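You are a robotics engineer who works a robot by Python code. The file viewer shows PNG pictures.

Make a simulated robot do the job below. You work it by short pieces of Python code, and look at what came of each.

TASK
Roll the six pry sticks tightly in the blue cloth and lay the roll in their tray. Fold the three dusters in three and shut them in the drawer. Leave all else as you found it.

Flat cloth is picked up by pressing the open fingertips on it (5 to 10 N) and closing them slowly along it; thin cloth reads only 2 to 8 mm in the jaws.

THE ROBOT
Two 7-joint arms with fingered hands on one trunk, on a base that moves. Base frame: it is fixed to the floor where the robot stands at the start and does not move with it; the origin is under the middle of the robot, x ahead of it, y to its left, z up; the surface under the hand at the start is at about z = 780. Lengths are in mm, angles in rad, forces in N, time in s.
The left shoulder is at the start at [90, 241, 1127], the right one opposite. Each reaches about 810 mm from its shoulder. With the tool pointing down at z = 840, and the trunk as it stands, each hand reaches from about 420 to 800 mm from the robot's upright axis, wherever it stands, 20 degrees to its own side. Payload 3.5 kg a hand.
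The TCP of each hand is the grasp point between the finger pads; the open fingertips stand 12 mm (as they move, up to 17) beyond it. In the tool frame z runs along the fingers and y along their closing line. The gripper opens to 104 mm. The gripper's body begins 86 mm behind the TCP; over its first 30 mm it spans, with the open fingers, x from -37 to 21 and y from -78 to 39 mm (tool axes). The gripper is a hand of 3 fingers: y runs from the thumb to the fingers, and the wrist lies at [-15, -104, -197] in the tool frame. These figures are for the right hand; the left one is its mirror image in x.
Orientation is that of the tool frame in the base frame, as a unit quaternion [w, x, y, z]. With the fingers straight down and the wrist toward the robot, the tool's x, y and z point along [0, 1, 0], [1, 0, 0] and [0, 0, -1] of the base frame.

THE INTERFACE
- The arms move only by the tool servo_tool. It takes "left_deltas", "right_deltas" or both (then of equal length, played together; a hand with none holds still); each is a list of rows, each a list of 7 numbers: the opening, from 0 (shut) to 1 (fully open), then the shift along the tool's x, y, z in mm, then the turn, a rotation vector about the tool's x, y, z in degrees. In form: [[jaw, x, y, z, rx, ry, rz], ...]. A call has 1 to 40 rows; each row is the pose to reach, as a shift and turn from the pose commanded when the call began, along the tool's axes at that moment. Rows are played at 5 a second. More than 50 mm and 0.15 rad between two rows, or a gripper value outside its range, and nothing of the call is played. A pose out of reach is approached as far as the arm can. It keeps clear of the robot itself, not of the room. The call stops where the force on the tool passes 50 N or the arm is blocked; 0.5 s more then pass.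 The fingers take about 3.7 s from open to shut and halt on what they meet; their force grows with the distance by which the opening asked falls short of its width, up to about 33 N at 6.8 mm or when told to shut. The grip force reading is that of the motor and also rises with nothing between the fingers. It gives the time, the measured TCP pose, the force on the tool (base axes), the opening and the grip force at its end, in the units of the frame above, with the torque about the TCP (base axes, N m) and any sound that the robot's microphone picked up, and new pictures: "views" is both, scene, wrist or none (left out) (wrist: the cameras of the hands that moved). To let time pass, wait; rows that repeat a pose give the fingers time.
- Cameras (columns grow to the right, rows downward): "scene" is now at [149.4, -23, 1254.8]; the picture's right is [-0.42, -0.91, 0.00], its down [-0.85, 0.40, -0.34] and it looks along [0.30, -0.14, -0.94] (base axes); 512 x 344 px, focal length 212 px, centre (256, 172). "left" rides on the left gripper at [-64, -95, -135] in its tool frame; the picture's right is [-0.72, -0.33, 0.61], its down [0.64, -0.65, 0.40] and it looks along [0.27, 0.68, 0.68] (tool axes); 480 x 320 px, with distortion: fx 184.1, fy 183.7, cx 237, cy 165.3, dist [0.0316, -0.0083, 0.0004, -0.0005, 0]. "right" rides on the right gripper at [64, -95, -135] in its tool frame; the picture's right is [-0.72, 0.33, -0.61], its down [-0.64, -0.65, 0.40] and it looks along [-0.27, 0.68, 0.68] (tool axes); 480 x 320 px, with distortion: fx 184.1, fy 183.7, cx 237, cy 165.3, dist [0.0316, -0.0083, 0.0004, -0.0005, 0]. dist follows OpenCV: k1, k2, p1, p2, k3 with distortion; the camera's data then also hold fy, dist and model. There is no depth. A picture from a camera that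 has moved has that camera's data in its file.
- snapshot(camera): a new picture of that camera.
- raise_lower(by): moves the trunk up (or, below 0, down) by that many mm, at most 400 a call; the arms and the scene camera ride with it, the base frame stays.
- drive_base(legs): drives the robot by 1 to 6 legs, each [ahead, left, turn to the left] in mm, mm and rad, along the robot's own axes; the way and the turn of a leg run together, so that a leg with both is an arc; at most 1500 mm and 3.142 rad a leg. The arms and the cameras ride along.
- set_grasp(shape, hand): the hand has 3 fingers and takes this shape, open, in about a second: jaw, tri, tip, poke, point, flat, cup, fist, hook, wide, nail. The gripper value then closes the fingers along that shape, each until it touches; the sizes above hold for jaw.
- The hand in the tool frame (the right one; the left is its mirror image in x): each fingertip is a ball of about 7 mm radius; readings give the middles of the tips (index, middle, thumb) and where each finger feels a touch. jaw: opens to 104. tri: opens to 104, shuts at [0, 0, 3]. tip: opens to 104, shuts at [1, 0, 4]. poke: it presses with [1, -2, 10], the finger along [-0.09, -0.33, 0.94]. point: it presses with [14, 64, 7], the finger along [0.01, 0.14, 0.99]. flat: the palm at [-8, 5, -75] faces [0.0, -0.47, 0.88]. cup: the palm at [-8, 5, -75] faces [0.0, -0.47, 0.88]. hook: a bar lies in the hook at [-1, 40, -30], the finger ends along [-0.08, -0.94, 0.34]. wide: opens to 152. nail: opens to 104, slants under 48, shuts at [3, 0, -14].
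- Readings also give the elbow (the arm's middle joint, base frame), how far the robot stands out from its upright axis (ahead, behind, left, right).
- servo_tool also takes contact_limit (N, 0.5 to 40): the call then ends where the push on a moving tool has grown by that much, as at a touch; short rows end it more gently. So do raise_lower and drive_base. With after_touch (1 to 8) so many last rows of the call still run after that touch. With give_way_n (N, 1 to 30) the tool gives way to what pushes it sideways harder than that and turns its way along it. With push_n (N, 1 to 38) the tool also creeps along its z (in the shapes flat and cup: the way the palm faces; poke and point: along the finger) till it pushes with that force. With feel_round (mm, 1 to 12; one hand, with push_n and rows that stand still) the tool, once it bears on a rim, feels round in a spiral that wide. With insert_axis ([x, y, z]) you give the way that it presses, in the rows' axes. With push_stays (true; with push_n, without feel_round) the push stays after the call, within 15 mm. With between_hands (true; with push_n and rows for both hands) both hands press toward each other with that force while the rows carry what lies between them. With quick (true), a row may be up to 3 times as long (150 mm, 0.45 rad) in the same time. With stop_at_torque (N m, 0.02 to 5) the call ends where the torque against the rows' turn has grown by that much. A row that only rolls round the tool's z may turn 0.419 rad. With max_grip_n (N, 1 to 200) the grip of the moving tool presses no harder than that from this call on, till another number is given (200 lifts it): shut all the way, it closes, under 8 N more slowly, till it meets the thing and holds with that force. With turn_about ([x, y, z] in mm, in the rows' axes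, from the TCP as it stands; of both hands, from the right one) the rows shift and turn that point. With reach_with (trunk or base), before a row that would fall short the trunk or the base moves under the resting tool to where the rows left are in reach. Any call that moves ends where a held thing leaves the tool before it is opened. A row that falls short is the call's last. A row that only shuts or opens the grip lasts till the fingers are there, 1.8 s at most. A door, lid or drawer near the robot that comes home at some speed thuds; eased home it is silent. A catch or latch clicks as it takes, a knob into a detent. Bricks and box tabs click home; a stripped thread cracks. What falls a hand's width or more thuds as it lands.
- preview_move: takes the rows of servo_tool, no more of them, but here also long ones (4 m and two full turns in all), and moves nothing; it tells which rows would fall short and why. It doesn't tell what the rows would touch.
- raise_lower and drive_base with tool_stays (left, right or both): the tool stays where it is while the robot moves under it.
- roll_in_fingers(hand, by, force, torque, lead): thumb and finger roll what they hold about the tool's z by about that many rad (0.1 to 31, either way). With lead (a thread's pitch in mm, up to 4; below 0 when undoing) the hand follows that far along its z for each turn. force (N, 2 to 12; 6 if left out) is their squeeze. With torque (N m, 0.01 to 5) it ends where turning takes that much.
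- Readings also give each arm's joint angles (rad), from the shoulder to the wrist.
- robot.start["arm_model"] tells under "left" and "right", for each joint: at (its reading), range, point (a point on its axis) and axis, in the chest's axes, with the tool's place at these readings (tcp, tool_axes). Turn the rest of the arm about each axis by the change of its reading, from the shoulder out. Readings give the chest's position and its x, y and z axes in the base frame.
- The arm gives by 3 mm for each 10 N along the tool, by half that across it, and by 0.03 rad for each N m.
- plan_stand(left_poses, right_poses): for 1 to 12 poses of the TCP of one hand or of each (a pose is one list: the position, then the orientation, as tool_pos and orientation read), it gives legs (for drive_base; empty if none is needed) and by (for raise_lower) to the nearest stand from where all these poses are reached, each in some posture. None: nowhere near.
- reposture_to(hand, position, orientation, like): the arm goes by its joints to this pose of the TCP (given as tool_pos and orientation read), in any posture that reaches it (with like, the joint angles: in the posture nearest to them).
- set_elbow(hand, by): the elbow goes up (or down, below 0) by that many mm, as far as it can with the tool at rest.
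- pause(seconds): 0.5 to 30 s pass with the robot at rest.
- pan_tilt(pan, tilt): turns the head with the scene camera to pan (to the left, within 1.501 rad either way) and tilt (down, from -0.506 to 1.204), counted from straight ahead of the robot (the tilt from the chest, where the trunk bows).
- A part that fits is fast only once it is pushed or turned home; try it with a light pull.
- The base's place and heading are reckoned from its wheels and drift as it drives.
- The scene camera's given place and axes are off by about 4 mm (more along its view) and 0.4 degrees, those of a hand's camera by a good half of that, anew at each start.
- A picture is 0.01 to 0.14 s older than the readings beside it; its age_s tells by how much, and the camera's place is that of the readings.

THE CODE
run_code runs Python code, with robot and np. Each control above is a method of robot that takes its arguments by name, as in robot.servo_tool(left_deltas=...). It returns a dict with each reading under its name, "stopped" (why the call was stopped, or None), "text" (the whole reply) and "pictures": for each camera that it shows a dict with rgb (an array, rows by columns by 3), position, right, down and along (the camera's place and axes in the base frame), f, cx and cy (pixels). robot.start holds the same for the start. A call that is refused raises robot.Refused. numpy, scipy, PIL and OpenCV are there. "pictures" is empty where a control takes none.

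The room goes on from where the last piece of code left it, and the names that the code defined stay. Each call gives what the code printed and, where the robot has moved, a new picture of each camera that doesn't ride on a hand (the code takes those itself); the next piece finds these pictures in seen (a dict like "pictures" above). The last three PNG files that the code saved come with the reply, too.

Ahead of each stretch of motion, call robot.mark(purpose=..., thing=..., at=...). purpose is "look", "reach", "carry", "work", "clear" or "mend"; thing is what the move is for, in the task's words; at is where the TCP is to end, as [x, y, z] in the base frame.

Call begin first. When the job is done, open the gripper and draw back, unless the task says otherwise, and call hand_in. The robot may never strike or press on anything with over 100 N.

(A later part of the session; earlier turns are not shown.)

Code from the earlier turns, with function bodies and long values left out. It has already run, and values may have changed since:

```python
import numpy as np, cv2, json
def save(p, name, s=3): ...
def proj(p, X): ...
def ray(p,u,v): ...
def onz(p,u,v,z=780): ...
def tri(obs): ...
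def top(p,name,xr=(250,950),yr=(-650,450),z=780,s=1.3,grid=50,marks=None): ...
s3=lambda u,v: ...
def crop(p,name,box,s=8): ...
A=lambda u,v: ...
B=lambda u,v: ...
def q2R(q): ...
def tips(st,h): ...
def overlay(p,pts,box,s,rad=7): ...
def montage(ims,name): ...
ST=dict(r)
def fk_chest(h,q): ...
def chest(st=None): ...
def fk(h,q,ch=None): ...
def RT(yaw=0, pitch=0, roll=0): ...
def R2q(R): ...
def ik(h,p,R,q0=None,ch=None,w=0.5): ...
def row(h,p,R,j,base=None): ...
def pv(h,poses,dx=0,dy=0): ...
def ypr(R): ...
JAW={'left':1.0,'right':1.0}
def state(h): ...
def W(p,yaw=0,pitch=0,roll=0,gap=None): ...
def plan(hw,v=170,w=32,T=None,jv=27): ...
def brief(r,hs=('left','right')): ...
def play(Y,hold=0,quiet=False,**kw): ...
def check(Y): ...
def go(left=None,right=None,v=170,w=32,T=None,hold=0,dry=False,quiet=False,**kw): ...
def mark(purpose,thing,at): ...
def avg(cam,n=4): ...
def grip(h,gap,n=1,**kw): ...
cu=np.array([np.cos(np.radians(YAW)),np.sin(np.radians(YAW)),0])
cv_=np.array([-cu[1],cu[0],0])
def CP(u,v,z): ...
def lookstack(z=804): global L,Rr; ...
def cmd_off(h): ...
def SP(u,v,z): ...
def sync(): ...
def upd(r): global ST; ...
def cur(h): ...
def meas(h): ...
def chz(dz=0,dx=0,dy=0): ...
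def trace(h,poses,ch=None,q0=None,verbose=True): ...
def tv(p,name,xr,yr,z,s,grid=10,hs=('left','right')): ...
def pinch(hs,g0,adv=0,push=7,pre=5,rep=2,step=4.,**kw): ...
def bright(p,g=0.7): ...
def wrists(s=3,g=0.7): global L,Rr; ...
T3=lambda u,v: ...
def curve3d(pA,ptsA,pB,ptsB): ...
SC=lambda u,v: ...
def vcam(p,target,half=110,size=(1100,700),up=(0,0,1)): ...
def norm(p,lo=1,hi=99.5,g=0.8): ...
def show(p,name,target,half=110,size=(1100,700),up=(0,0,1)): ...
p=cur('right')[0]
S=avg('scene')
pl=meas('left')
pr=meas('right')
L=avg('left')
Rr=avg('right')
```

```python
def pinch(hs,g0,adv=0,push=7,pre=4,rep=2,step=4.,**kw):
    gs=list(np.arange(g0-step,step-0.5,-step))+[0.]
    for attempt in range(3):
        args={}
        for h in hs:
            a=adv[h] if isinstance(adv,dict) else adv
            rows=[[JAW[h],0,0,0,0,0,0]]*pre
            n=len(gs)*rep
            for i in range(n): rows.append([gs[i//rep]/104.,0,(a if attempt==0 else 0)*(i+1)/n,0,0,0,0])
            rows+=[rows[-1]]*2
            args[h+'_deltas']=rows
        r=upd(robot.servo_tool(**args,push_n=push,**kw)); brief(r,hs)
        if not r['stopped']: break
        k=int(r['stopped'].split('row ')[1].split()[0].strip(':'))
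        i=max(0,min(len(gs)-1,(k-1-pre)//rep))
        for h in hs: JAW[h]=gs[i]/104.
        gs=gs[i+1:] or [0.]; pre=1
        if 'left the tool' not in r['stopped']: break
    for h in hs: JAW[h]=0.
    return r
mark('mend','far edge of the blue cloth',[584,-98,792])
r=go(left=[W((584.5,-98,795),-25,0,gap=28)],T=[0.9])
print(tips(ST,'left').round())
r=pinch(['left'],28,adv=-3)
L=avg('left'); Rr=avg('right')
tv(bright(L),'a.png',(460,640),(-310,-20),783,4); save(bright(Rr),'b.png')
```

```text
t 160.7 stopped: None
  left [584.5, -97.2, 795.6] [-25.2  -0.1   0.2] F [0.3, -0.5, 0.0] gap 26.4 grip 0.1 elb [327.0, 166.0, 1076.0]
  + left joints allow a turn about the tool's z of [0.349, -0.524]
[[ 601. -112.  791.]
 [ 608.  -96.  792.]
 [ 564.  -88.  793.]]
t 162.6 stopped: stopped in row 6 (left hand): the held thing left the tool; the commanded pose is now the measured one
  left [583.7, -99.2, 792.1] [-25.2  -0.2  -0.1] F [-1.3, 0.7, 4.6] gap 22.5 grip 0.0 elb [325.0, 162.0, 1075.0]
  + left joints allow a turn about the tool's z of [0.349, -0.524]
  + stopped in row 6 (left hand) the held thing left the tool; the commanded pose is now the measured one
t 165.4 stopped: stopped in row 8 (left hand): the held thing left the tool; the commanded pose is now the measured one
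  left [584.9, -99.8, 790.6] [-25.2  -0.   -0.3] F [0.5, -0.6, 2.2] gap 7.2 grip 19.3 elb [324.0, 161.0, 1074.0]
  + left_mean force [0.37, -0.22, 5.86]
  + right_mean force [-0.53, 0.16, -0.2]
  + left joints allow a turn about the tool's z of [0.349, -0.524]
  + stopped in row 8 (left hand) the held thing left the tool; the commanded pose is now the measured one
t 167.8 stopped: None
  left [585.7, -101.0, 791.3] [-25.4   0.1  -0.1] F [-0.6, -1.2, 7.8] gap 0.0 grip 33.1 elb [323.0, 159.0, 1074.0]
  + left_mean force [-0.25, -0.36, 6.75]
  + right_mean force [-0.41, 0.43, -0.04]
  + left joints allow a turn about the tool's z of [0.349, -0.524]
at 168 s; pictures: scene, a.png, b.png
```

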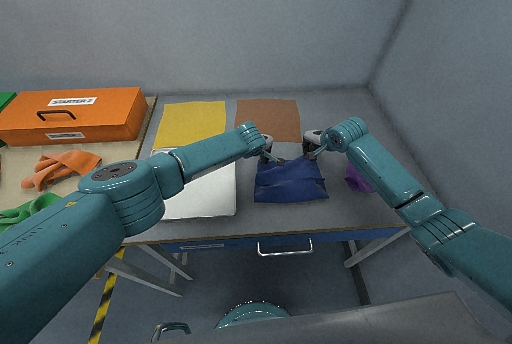

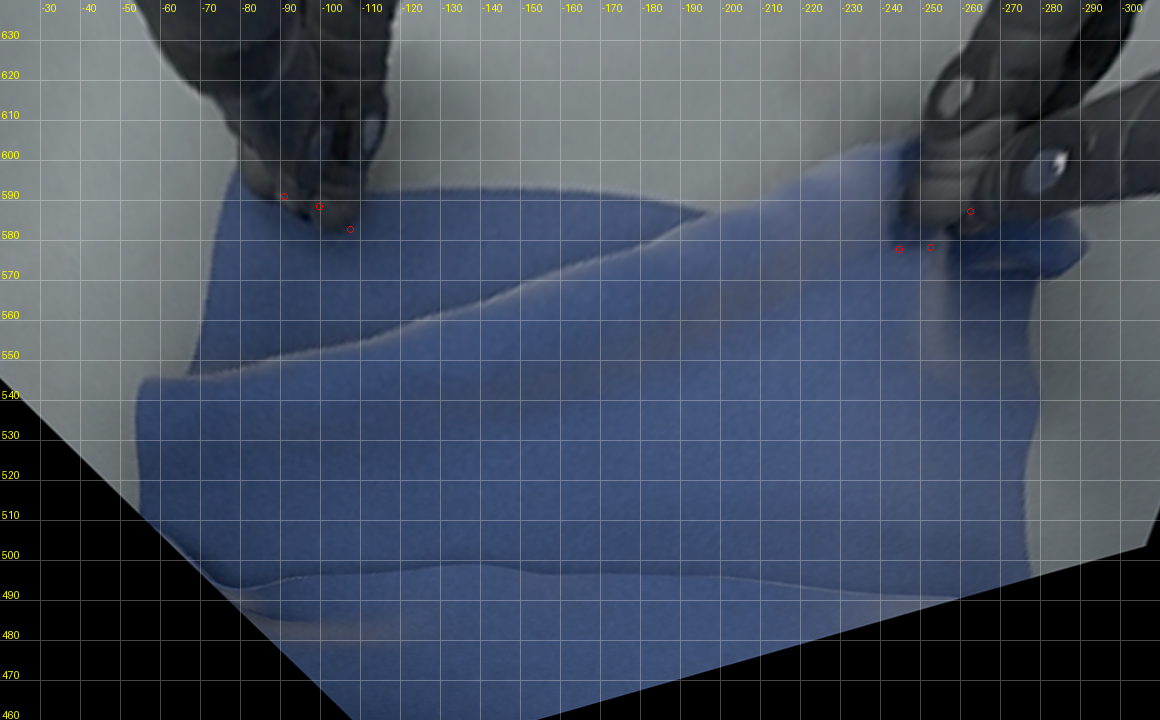

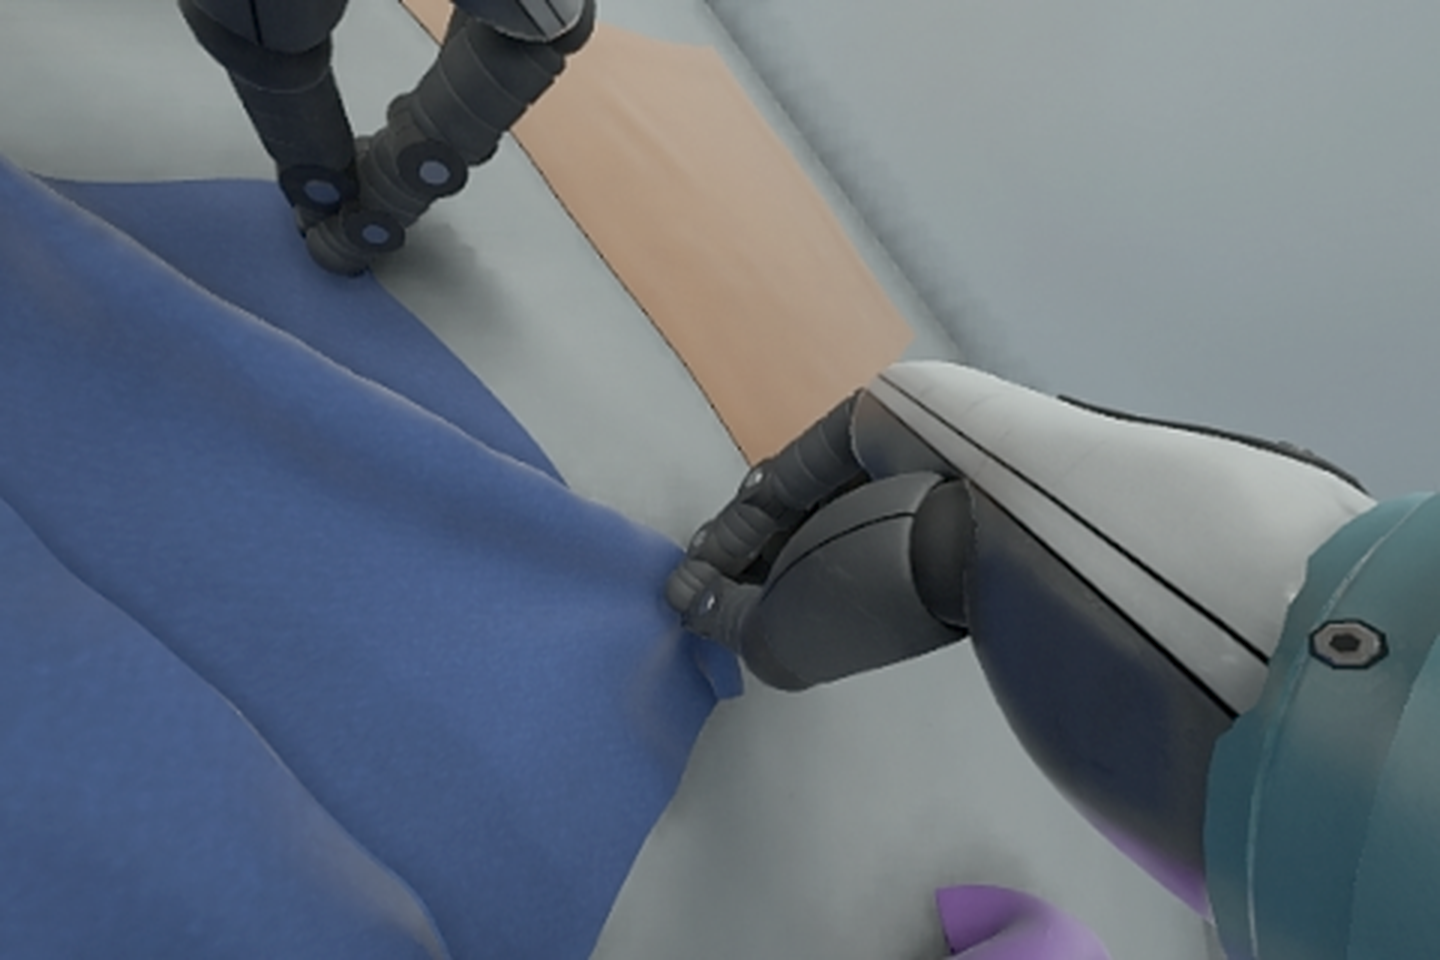

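```python
mark('work','blue cloth',[572,-250,824])
r=go(left=[W((588,-96,804),-23,0),W((590,-80,824),-17,2)],right=[W((578,-250,804),7,0),W((573,-250,824),7,2)],T=[0.5,0.8])
wrists()
S=avg('scene'); crop(bright(S),'c.png',(240,140,345,210),12)
```

```text
t 169.7 stopped: None
  left [590.2, -79.5, 823.7] [-16.7   1.7  -0.1] F [0.0, -0.7, -0.5] gap 0.0 grip 3.3 elb [335.0, 192.0, 1081.0]
  right [573.0, -249.7, 823.4] [7.1 1.7 0.1] F [-0.5, 0.3, -0.7] gap 1.5 grip 33.3 elb [206.0, -376.0, 978.0]
  + left joints allow a turn about the tool's z of [0.524, -0.698]
  + right joints allow a turn about the tool's z of [2.094, -1.571]
at 170 s; pictures: scene, a.png, b.png, c.png
```

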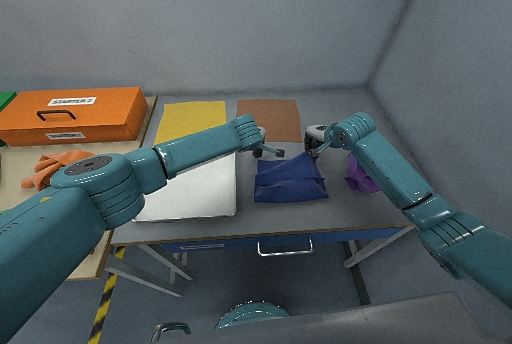

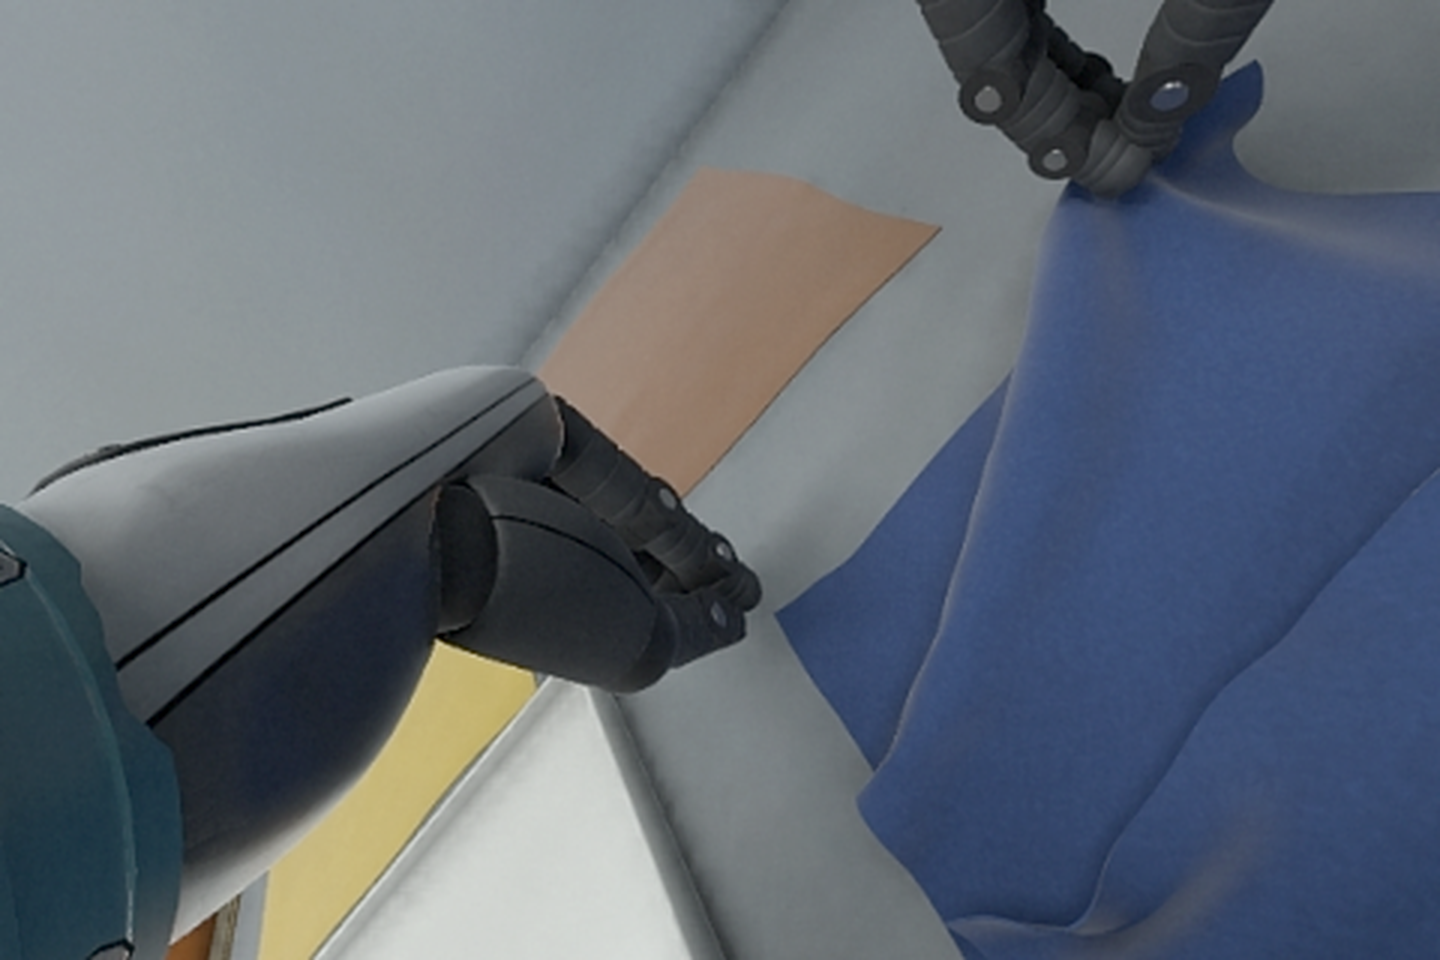

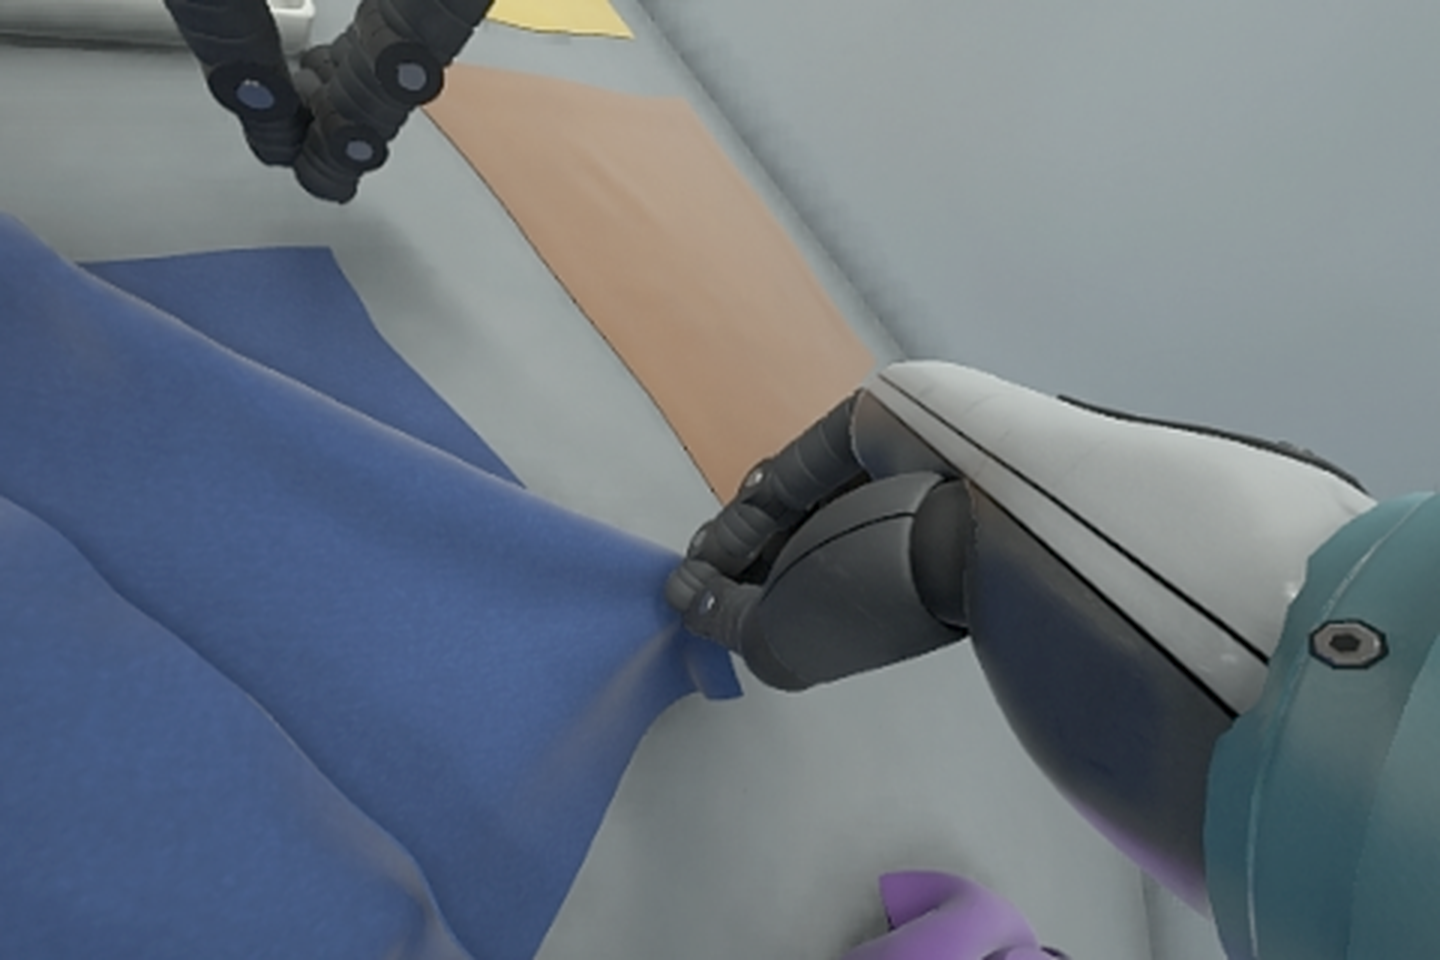

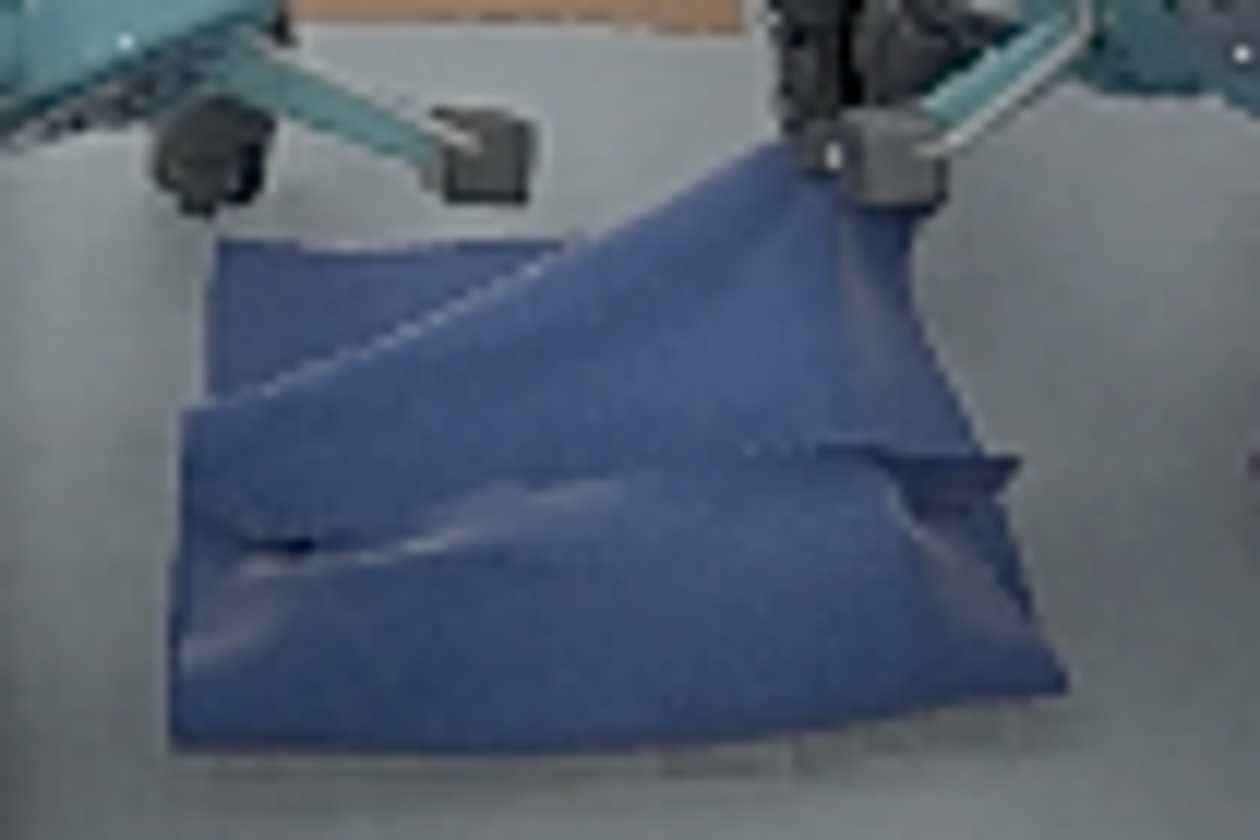

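```python
tv(bright(L),'a.png',(460,640),(-310,-20),783,4); tv(bright(Rr),'b.png',(460,640),(-310,-20),783,4)
for p_ in [(585,-85,795),(600,-70,792),(605,-65,792),(610,-60,792)]:
    for yw in [-17,-30,-40]:
        q,e,el=ik('left',np.array(p_),RT(yw)); print(p_,yw,round(e,1),q.round(2))
```

```text
(585, -85, 795) -17 0.0 [ 1.21 -0.13 -1.54  0.84  0.6  -0.88  0.97]
(585, -85, 795) -30 0.0 [ 1.22 -0.09 -1.53  0.84  0.77 -0.76  0.65]
(585, -85, 795) -40 0.0 [ 1.21 -0.08 -1.48  0.79  0.94 -0.7   0.32]
(600, -70, 792) -17 0.0 [ 1.21 -0.12 -1.52  0.77  0.64 -0.83  0.9 ]
(600, -70, 792) -30 0.0 [ 1.22 -0.09 -1.5   0.76  0.82 -0.72  0.55]
(600, -70, 792) -40 0.0 [ 1.2  -0.09 -1.43  0.7   0.99 -0.68  0.18]
(605, -65, 792) -17 0.0 [ 1.22 -0.12 -1.52  0.75  0.66 -0.82  0.88]
(605, -65, 792) -30 0.0 [ 1.22 -0.09 -1.49  0.74  0.84 -0.71  0.52]
(605, -65, 792) -40 0.0 [ 1.2  -0.09 -1.41  0.68  1.01 -0.68  0.14]
(610, -60, 792) -17 0.0 [ 1.22 -0.12 -1.51  0.73  0.67 -0.81  0.85]
(610, -60, 792) -30 0.0 [ 1.22 -0.09 -1.48  0.71  0.86 -0.7   0.48]
(610, -60, 792) -40 0.0 [ 1.2  -0.1  -1.38  0.64  1.03 -0.67  0.09]
at 170 s; pictures: a.png, b.png
```

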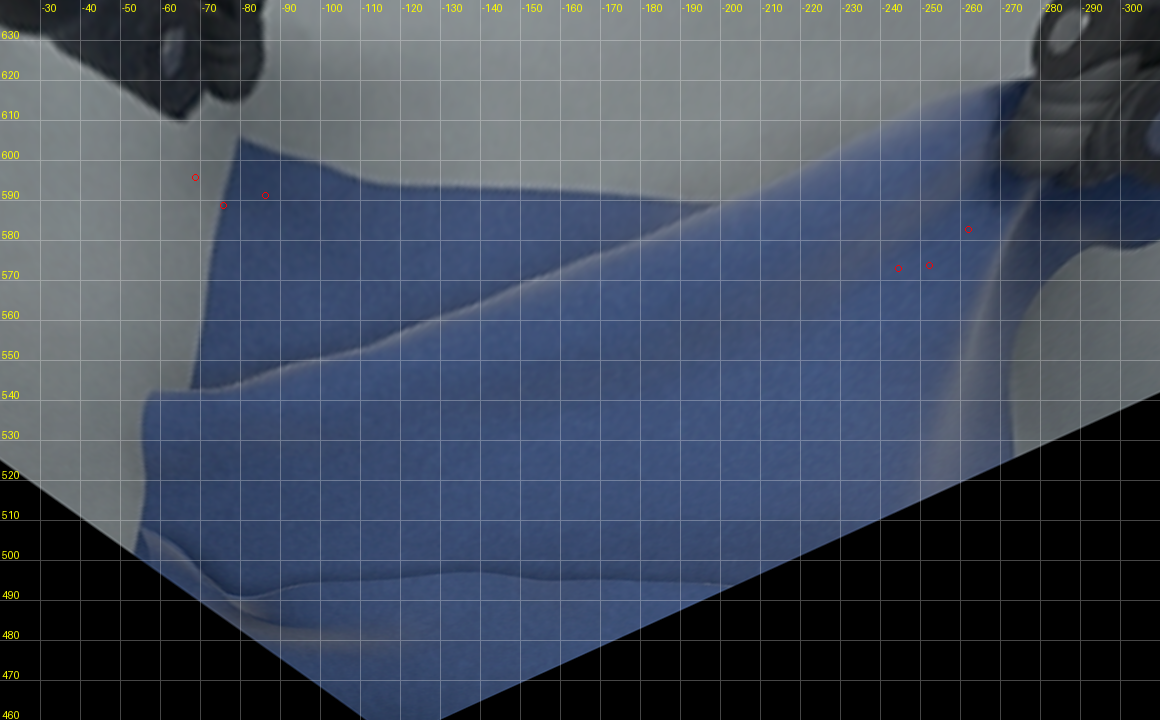

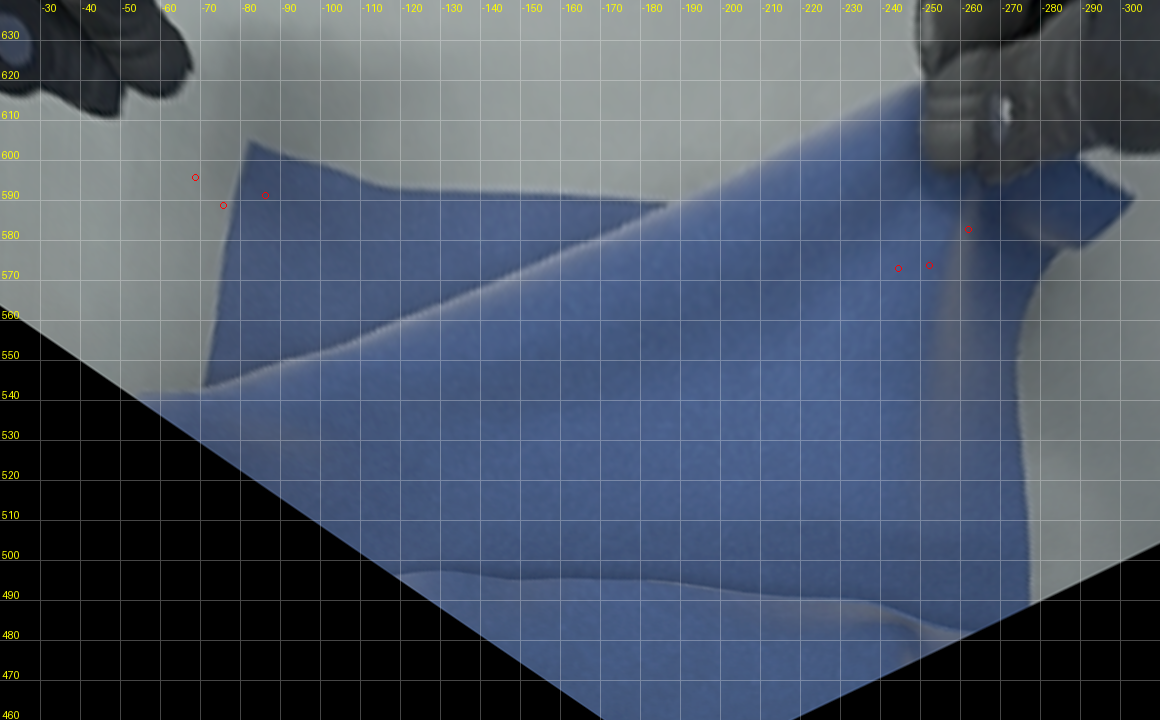

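```python
mark('mend','far edge of the blue cloth',[582,-87,799])
r=go(left=[W((572,-100,818),-17,-10,gap=30),W((565,-107,801),-17,-14,gap=38)],right=[W((573,-250,808),7,1),W((572,-250,798),7,0)],T=[1.1,0.7])
print(tips(ST,'left').round())
p=cur('left')[0]
r=go(left=[W(p,-17,-14),W(p+[18,21,0],-17,-14)],T=[0.8,1.4],push_n=4)
print(tips(ST,'left').round())
L=avg('left'); Rr=avg('right')
tv(bright(L),'a.png',(460,640),(-310,-20),783,4); save(bright(Rr),'b.png')
```

```text
Traceback (most recent call last):
  File "code58", line 3, in <module>
    r=go(left=[W((572,-100,818),-17,-10,gap=30),W((565,-107,801),-17,-14,gap=38)],right=[W((573,-250,808),7,1),W((572,-250,798),7,0)],T=[1.1,0.7])
  File "code9", line 62, in go
    if not c.startswith('every row is in reach'): raise RuntimeError(c)
                                                  ^^^^^^^^^^^^^^^^^^^^^
RuntimeError: left hand would fall short: row 9 (row 9: joint 2 at its end (1 is at the shoulder); short by 3.0 mm and 0.017 rad; the last pose is in reach with the trunk moved by -100.0 mm; with reach_with the robot looks for a place from which the rows are in reach)
left fingertips at the last pose, as now bent (base frame): [[563.0, -114.0, 797.0], [571.0, -96.0, 796.0], [561.0, -103.0, 800.0]]
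right fingertips at the last pose, as now bent (base frame): [[573.0, -245.0, 797.0], [581.0, -262.0, 795.0], [573.0, -253.0, 798.0]]
at 170 s; pictures: scene
```

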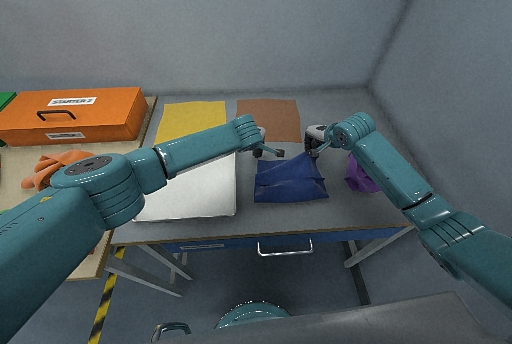

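```python
mark('mend','far edge of the blue cloth',[588,-83,797])
r=go(left=[W((575,-97,816),-20,-4,gap=20),W((571,-103,797.5),-20,-6,gap=26)],right=[W((573,-250,808),7,1),W((572,-250,798),7,0)],T=[1.0,0.7])
print(tips(ST,'left').round())
p=cur('left')[0]
r=go(left=[W(p,-20,-6),W(p+[17,22,0],-20,-5)],T=[0.8,1.4],push_n=4)
print(tips(ST,'left').round())
L=avg('left'); Rr=avg('right')
tv(bright(L),'a.png',(460,640),(-310,-20),783,4); save(bright(Rr),'b.png')
```

```text
t 172.3 stopped: None
  left [570.9, -103.0, 797.3] [-20.2  -5.7   0.1] F [0.2, -0.4, 0.0] gap 22.8 grip 0.0 elb [321.0, 145.0, 1080.0]
  right [572.3, -249.9, 798.2] [ 7.2  0.6 -0.1] F [0.2, 0.1, 0.4] gap 1.8 grip 33.3 elb [205.0, -370.0, 974.0]
  + left joints allow a turn about the tool's z of [0.524, -0.349]
  + right joints allow a turn about the tool's z of [1.222, -1.396]
[[ 587. -115.  792.]
 [ 593.  -99.  791.]
 [ 551.  -96.  796.]]
t 175.0 stopped: None
  left [587.2, -82.8, 794.0] [-20.2  -5.   -0.3] F [-1.8, -2.1, 3.9] gap 25.2 grip 0.1 elb [324.0, 154.0, 1079.0]
  + left joints allow a turn about the tool's z of [0.349, -0.349]
[[603. -95. 789.]
 [609. -78. 788.]
 [567. -76. 792.]]
at 175 s; pictures: scene, a.png, b.png
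```

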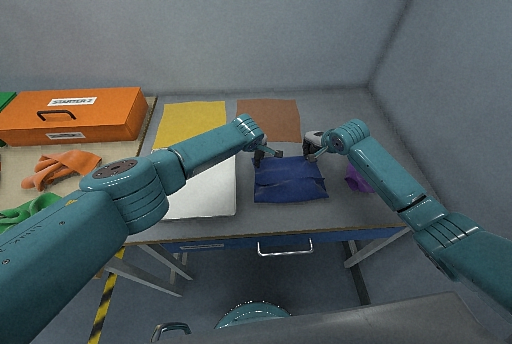

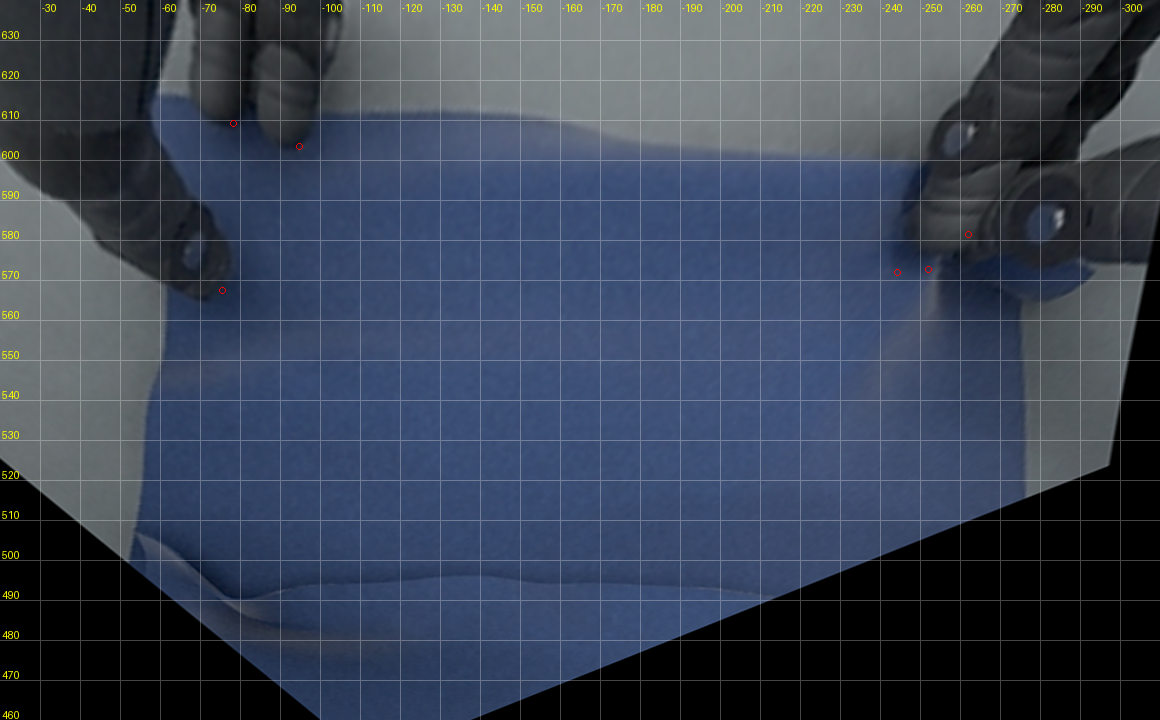

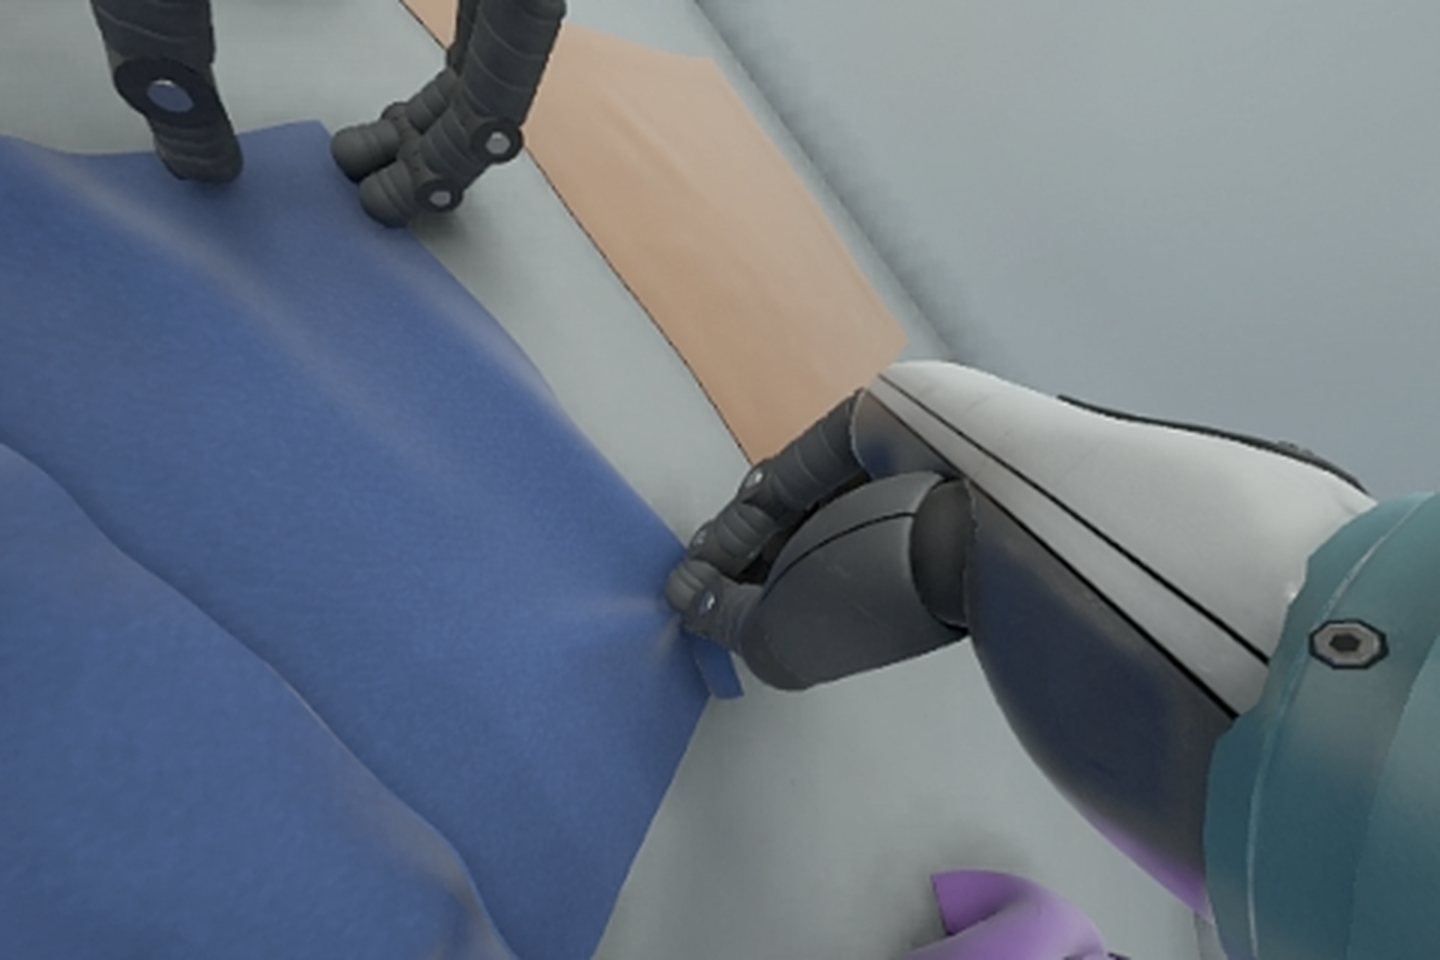

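```python
r=go(left=[W((585,-84,800),-19,-2,gap=34),W((579,-87,795),-17,1,gap=44)],T=[0.5,0.6],hold=1)
print(tips(ST,'left').round())
r=pinch(['left'],44,adv=-8,rep=1,step=3.4,push=8)
print(r['left_fingertips'])
L=avg('left'); Rr=avg('right')
save(bright(L),'a.png'); save(bright(Rr),'b.png')
```

```text
t 176.6 stopped: None
  left [579.0, -86.8, 794.6] [-17.    0.8   0.4] F [0.0, -0.3, 0.0] gap 41.7 grip 0.0 elb [324.0, 177.0, 1067.0]
  + left joints allow a turn about the tool's z of [0.524, -0.524]
[[ 605. -101.  791.]
 [ 610.  -85.  791.]
 [ 552.  -77.  791.]]
t 183.9 stopped: None
  left [571.9, -86.6, 791.4] [-17.1   1.2   0.1] F [2.2, -2.1, 7.3] gap 3.0 grip 32.8 elb [323.0, 184.0, 1060.9]
  + left_mean force [2.42, -0.86, 8.09]
  + right_mean force [0.48, 1.16, 0.47]
  + left joints allow a turn about the tool's z of [0.524, -0.524]
[[-6.3, 10.7, 2.6], [10.9, 3.0, 1.3], [-0.5, -2.0, 0.2]]
at 184 s; pictures: scene, a.png, b.png
```

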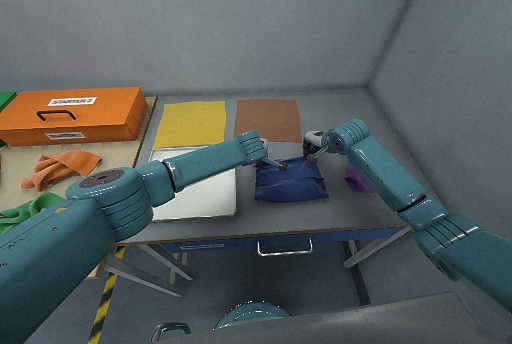

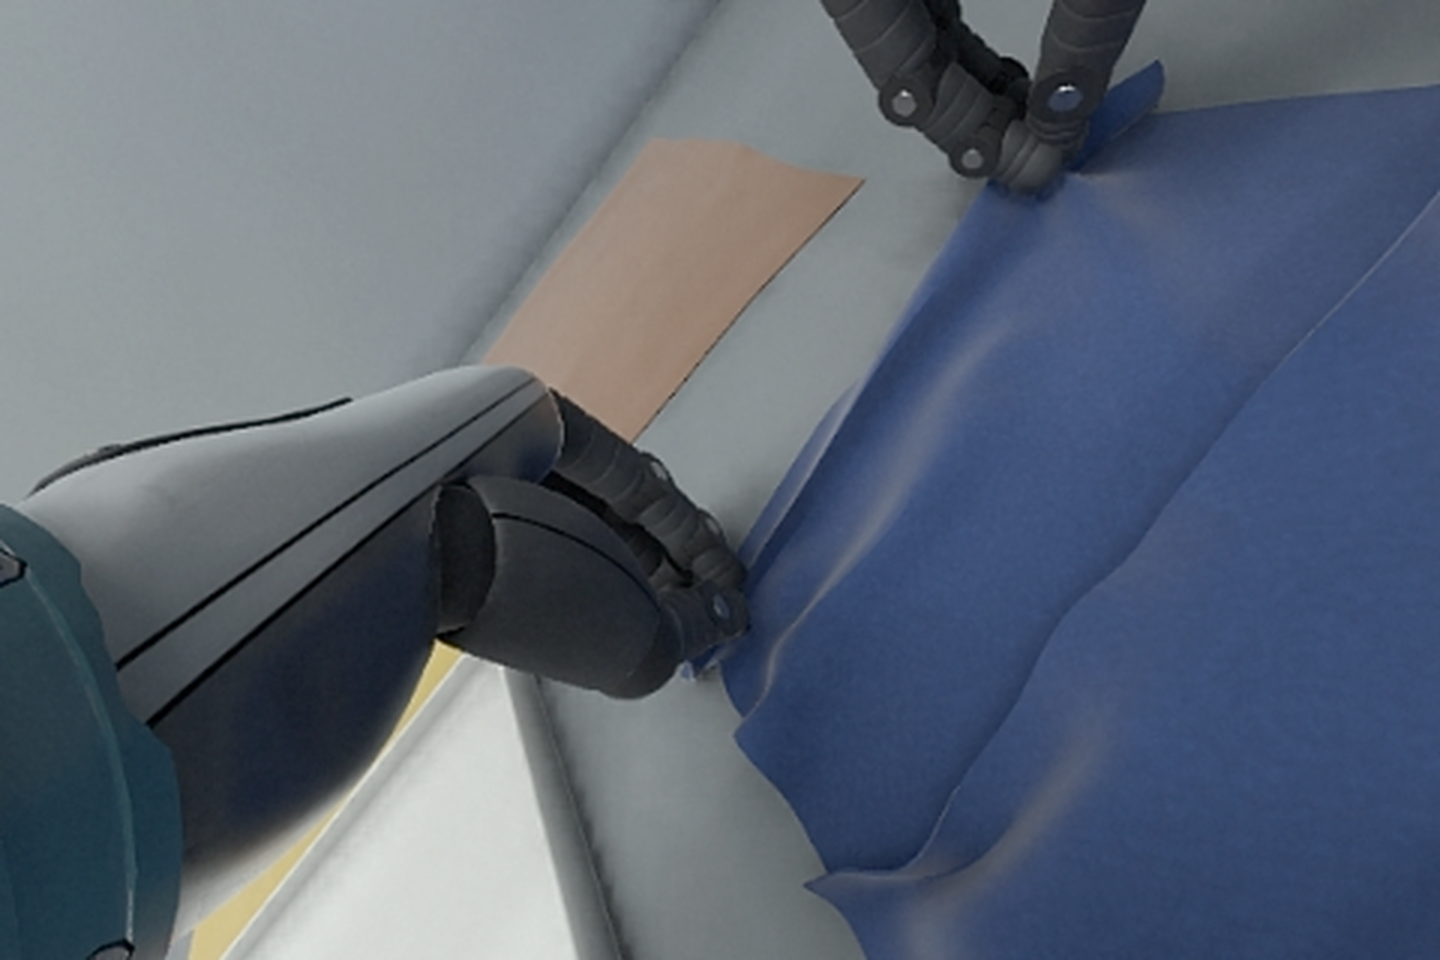

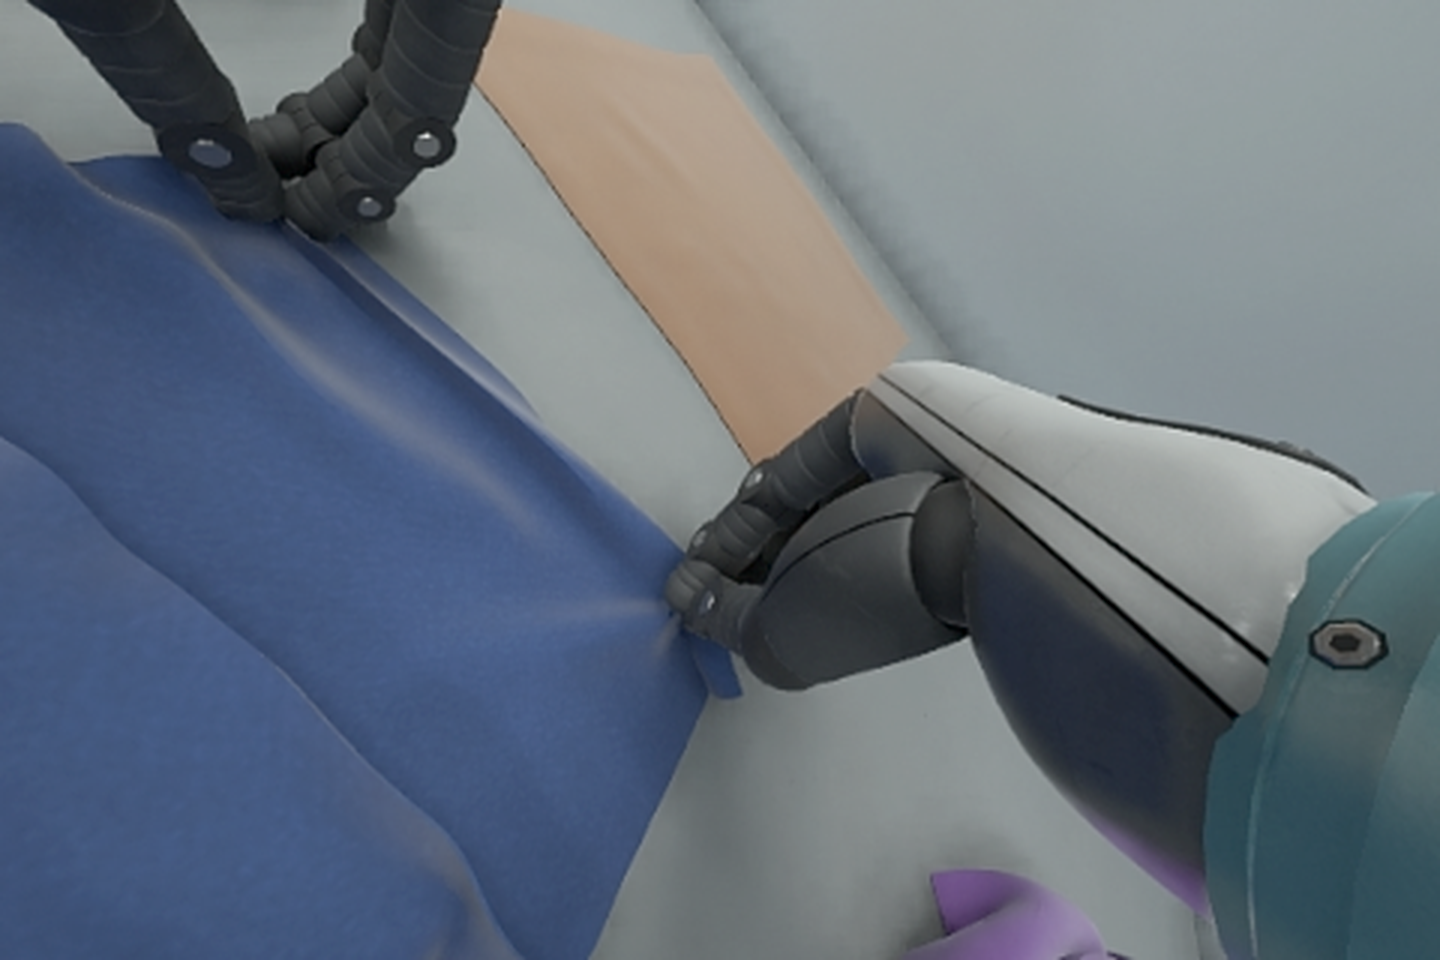

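```python
mark('work','blue cloth',[545,-247,830])
r=go(left=[W((578,-86,806),-17,1),W((560,-83,830),-17,10)],right=[W((569,-250,808),7,1),W((545,-247,830),7,10)],T=[0.6,0.9])
wrists()
S=avg('scene'); crop(bright(S),'c.png',(240,140,345,210),12)
```

```text
t 185.9 stopped: None
  left [560.2, -83.0, 830.4] [-16.6   9.7   0.3] F [-0.1, -0.5, -0.3] gap 2.4 grip 33.5 elb [326.0, 223.0, 1057.0]
  right [545.1, -247.1, 830.5] [6.8 9.9 0.1] F [1.1, 0.6, 0.0] gap 1.8 grip 32.8 elb [159.0, -391.0, 963.0]
  + left joints allow a turn about the tool's z of [0.698, -1.047]
  + right joints allow a turn about the tool's z of [3.316, -3.316]
at 186 s; pictures: scene, a.png, b.png, c.png
```

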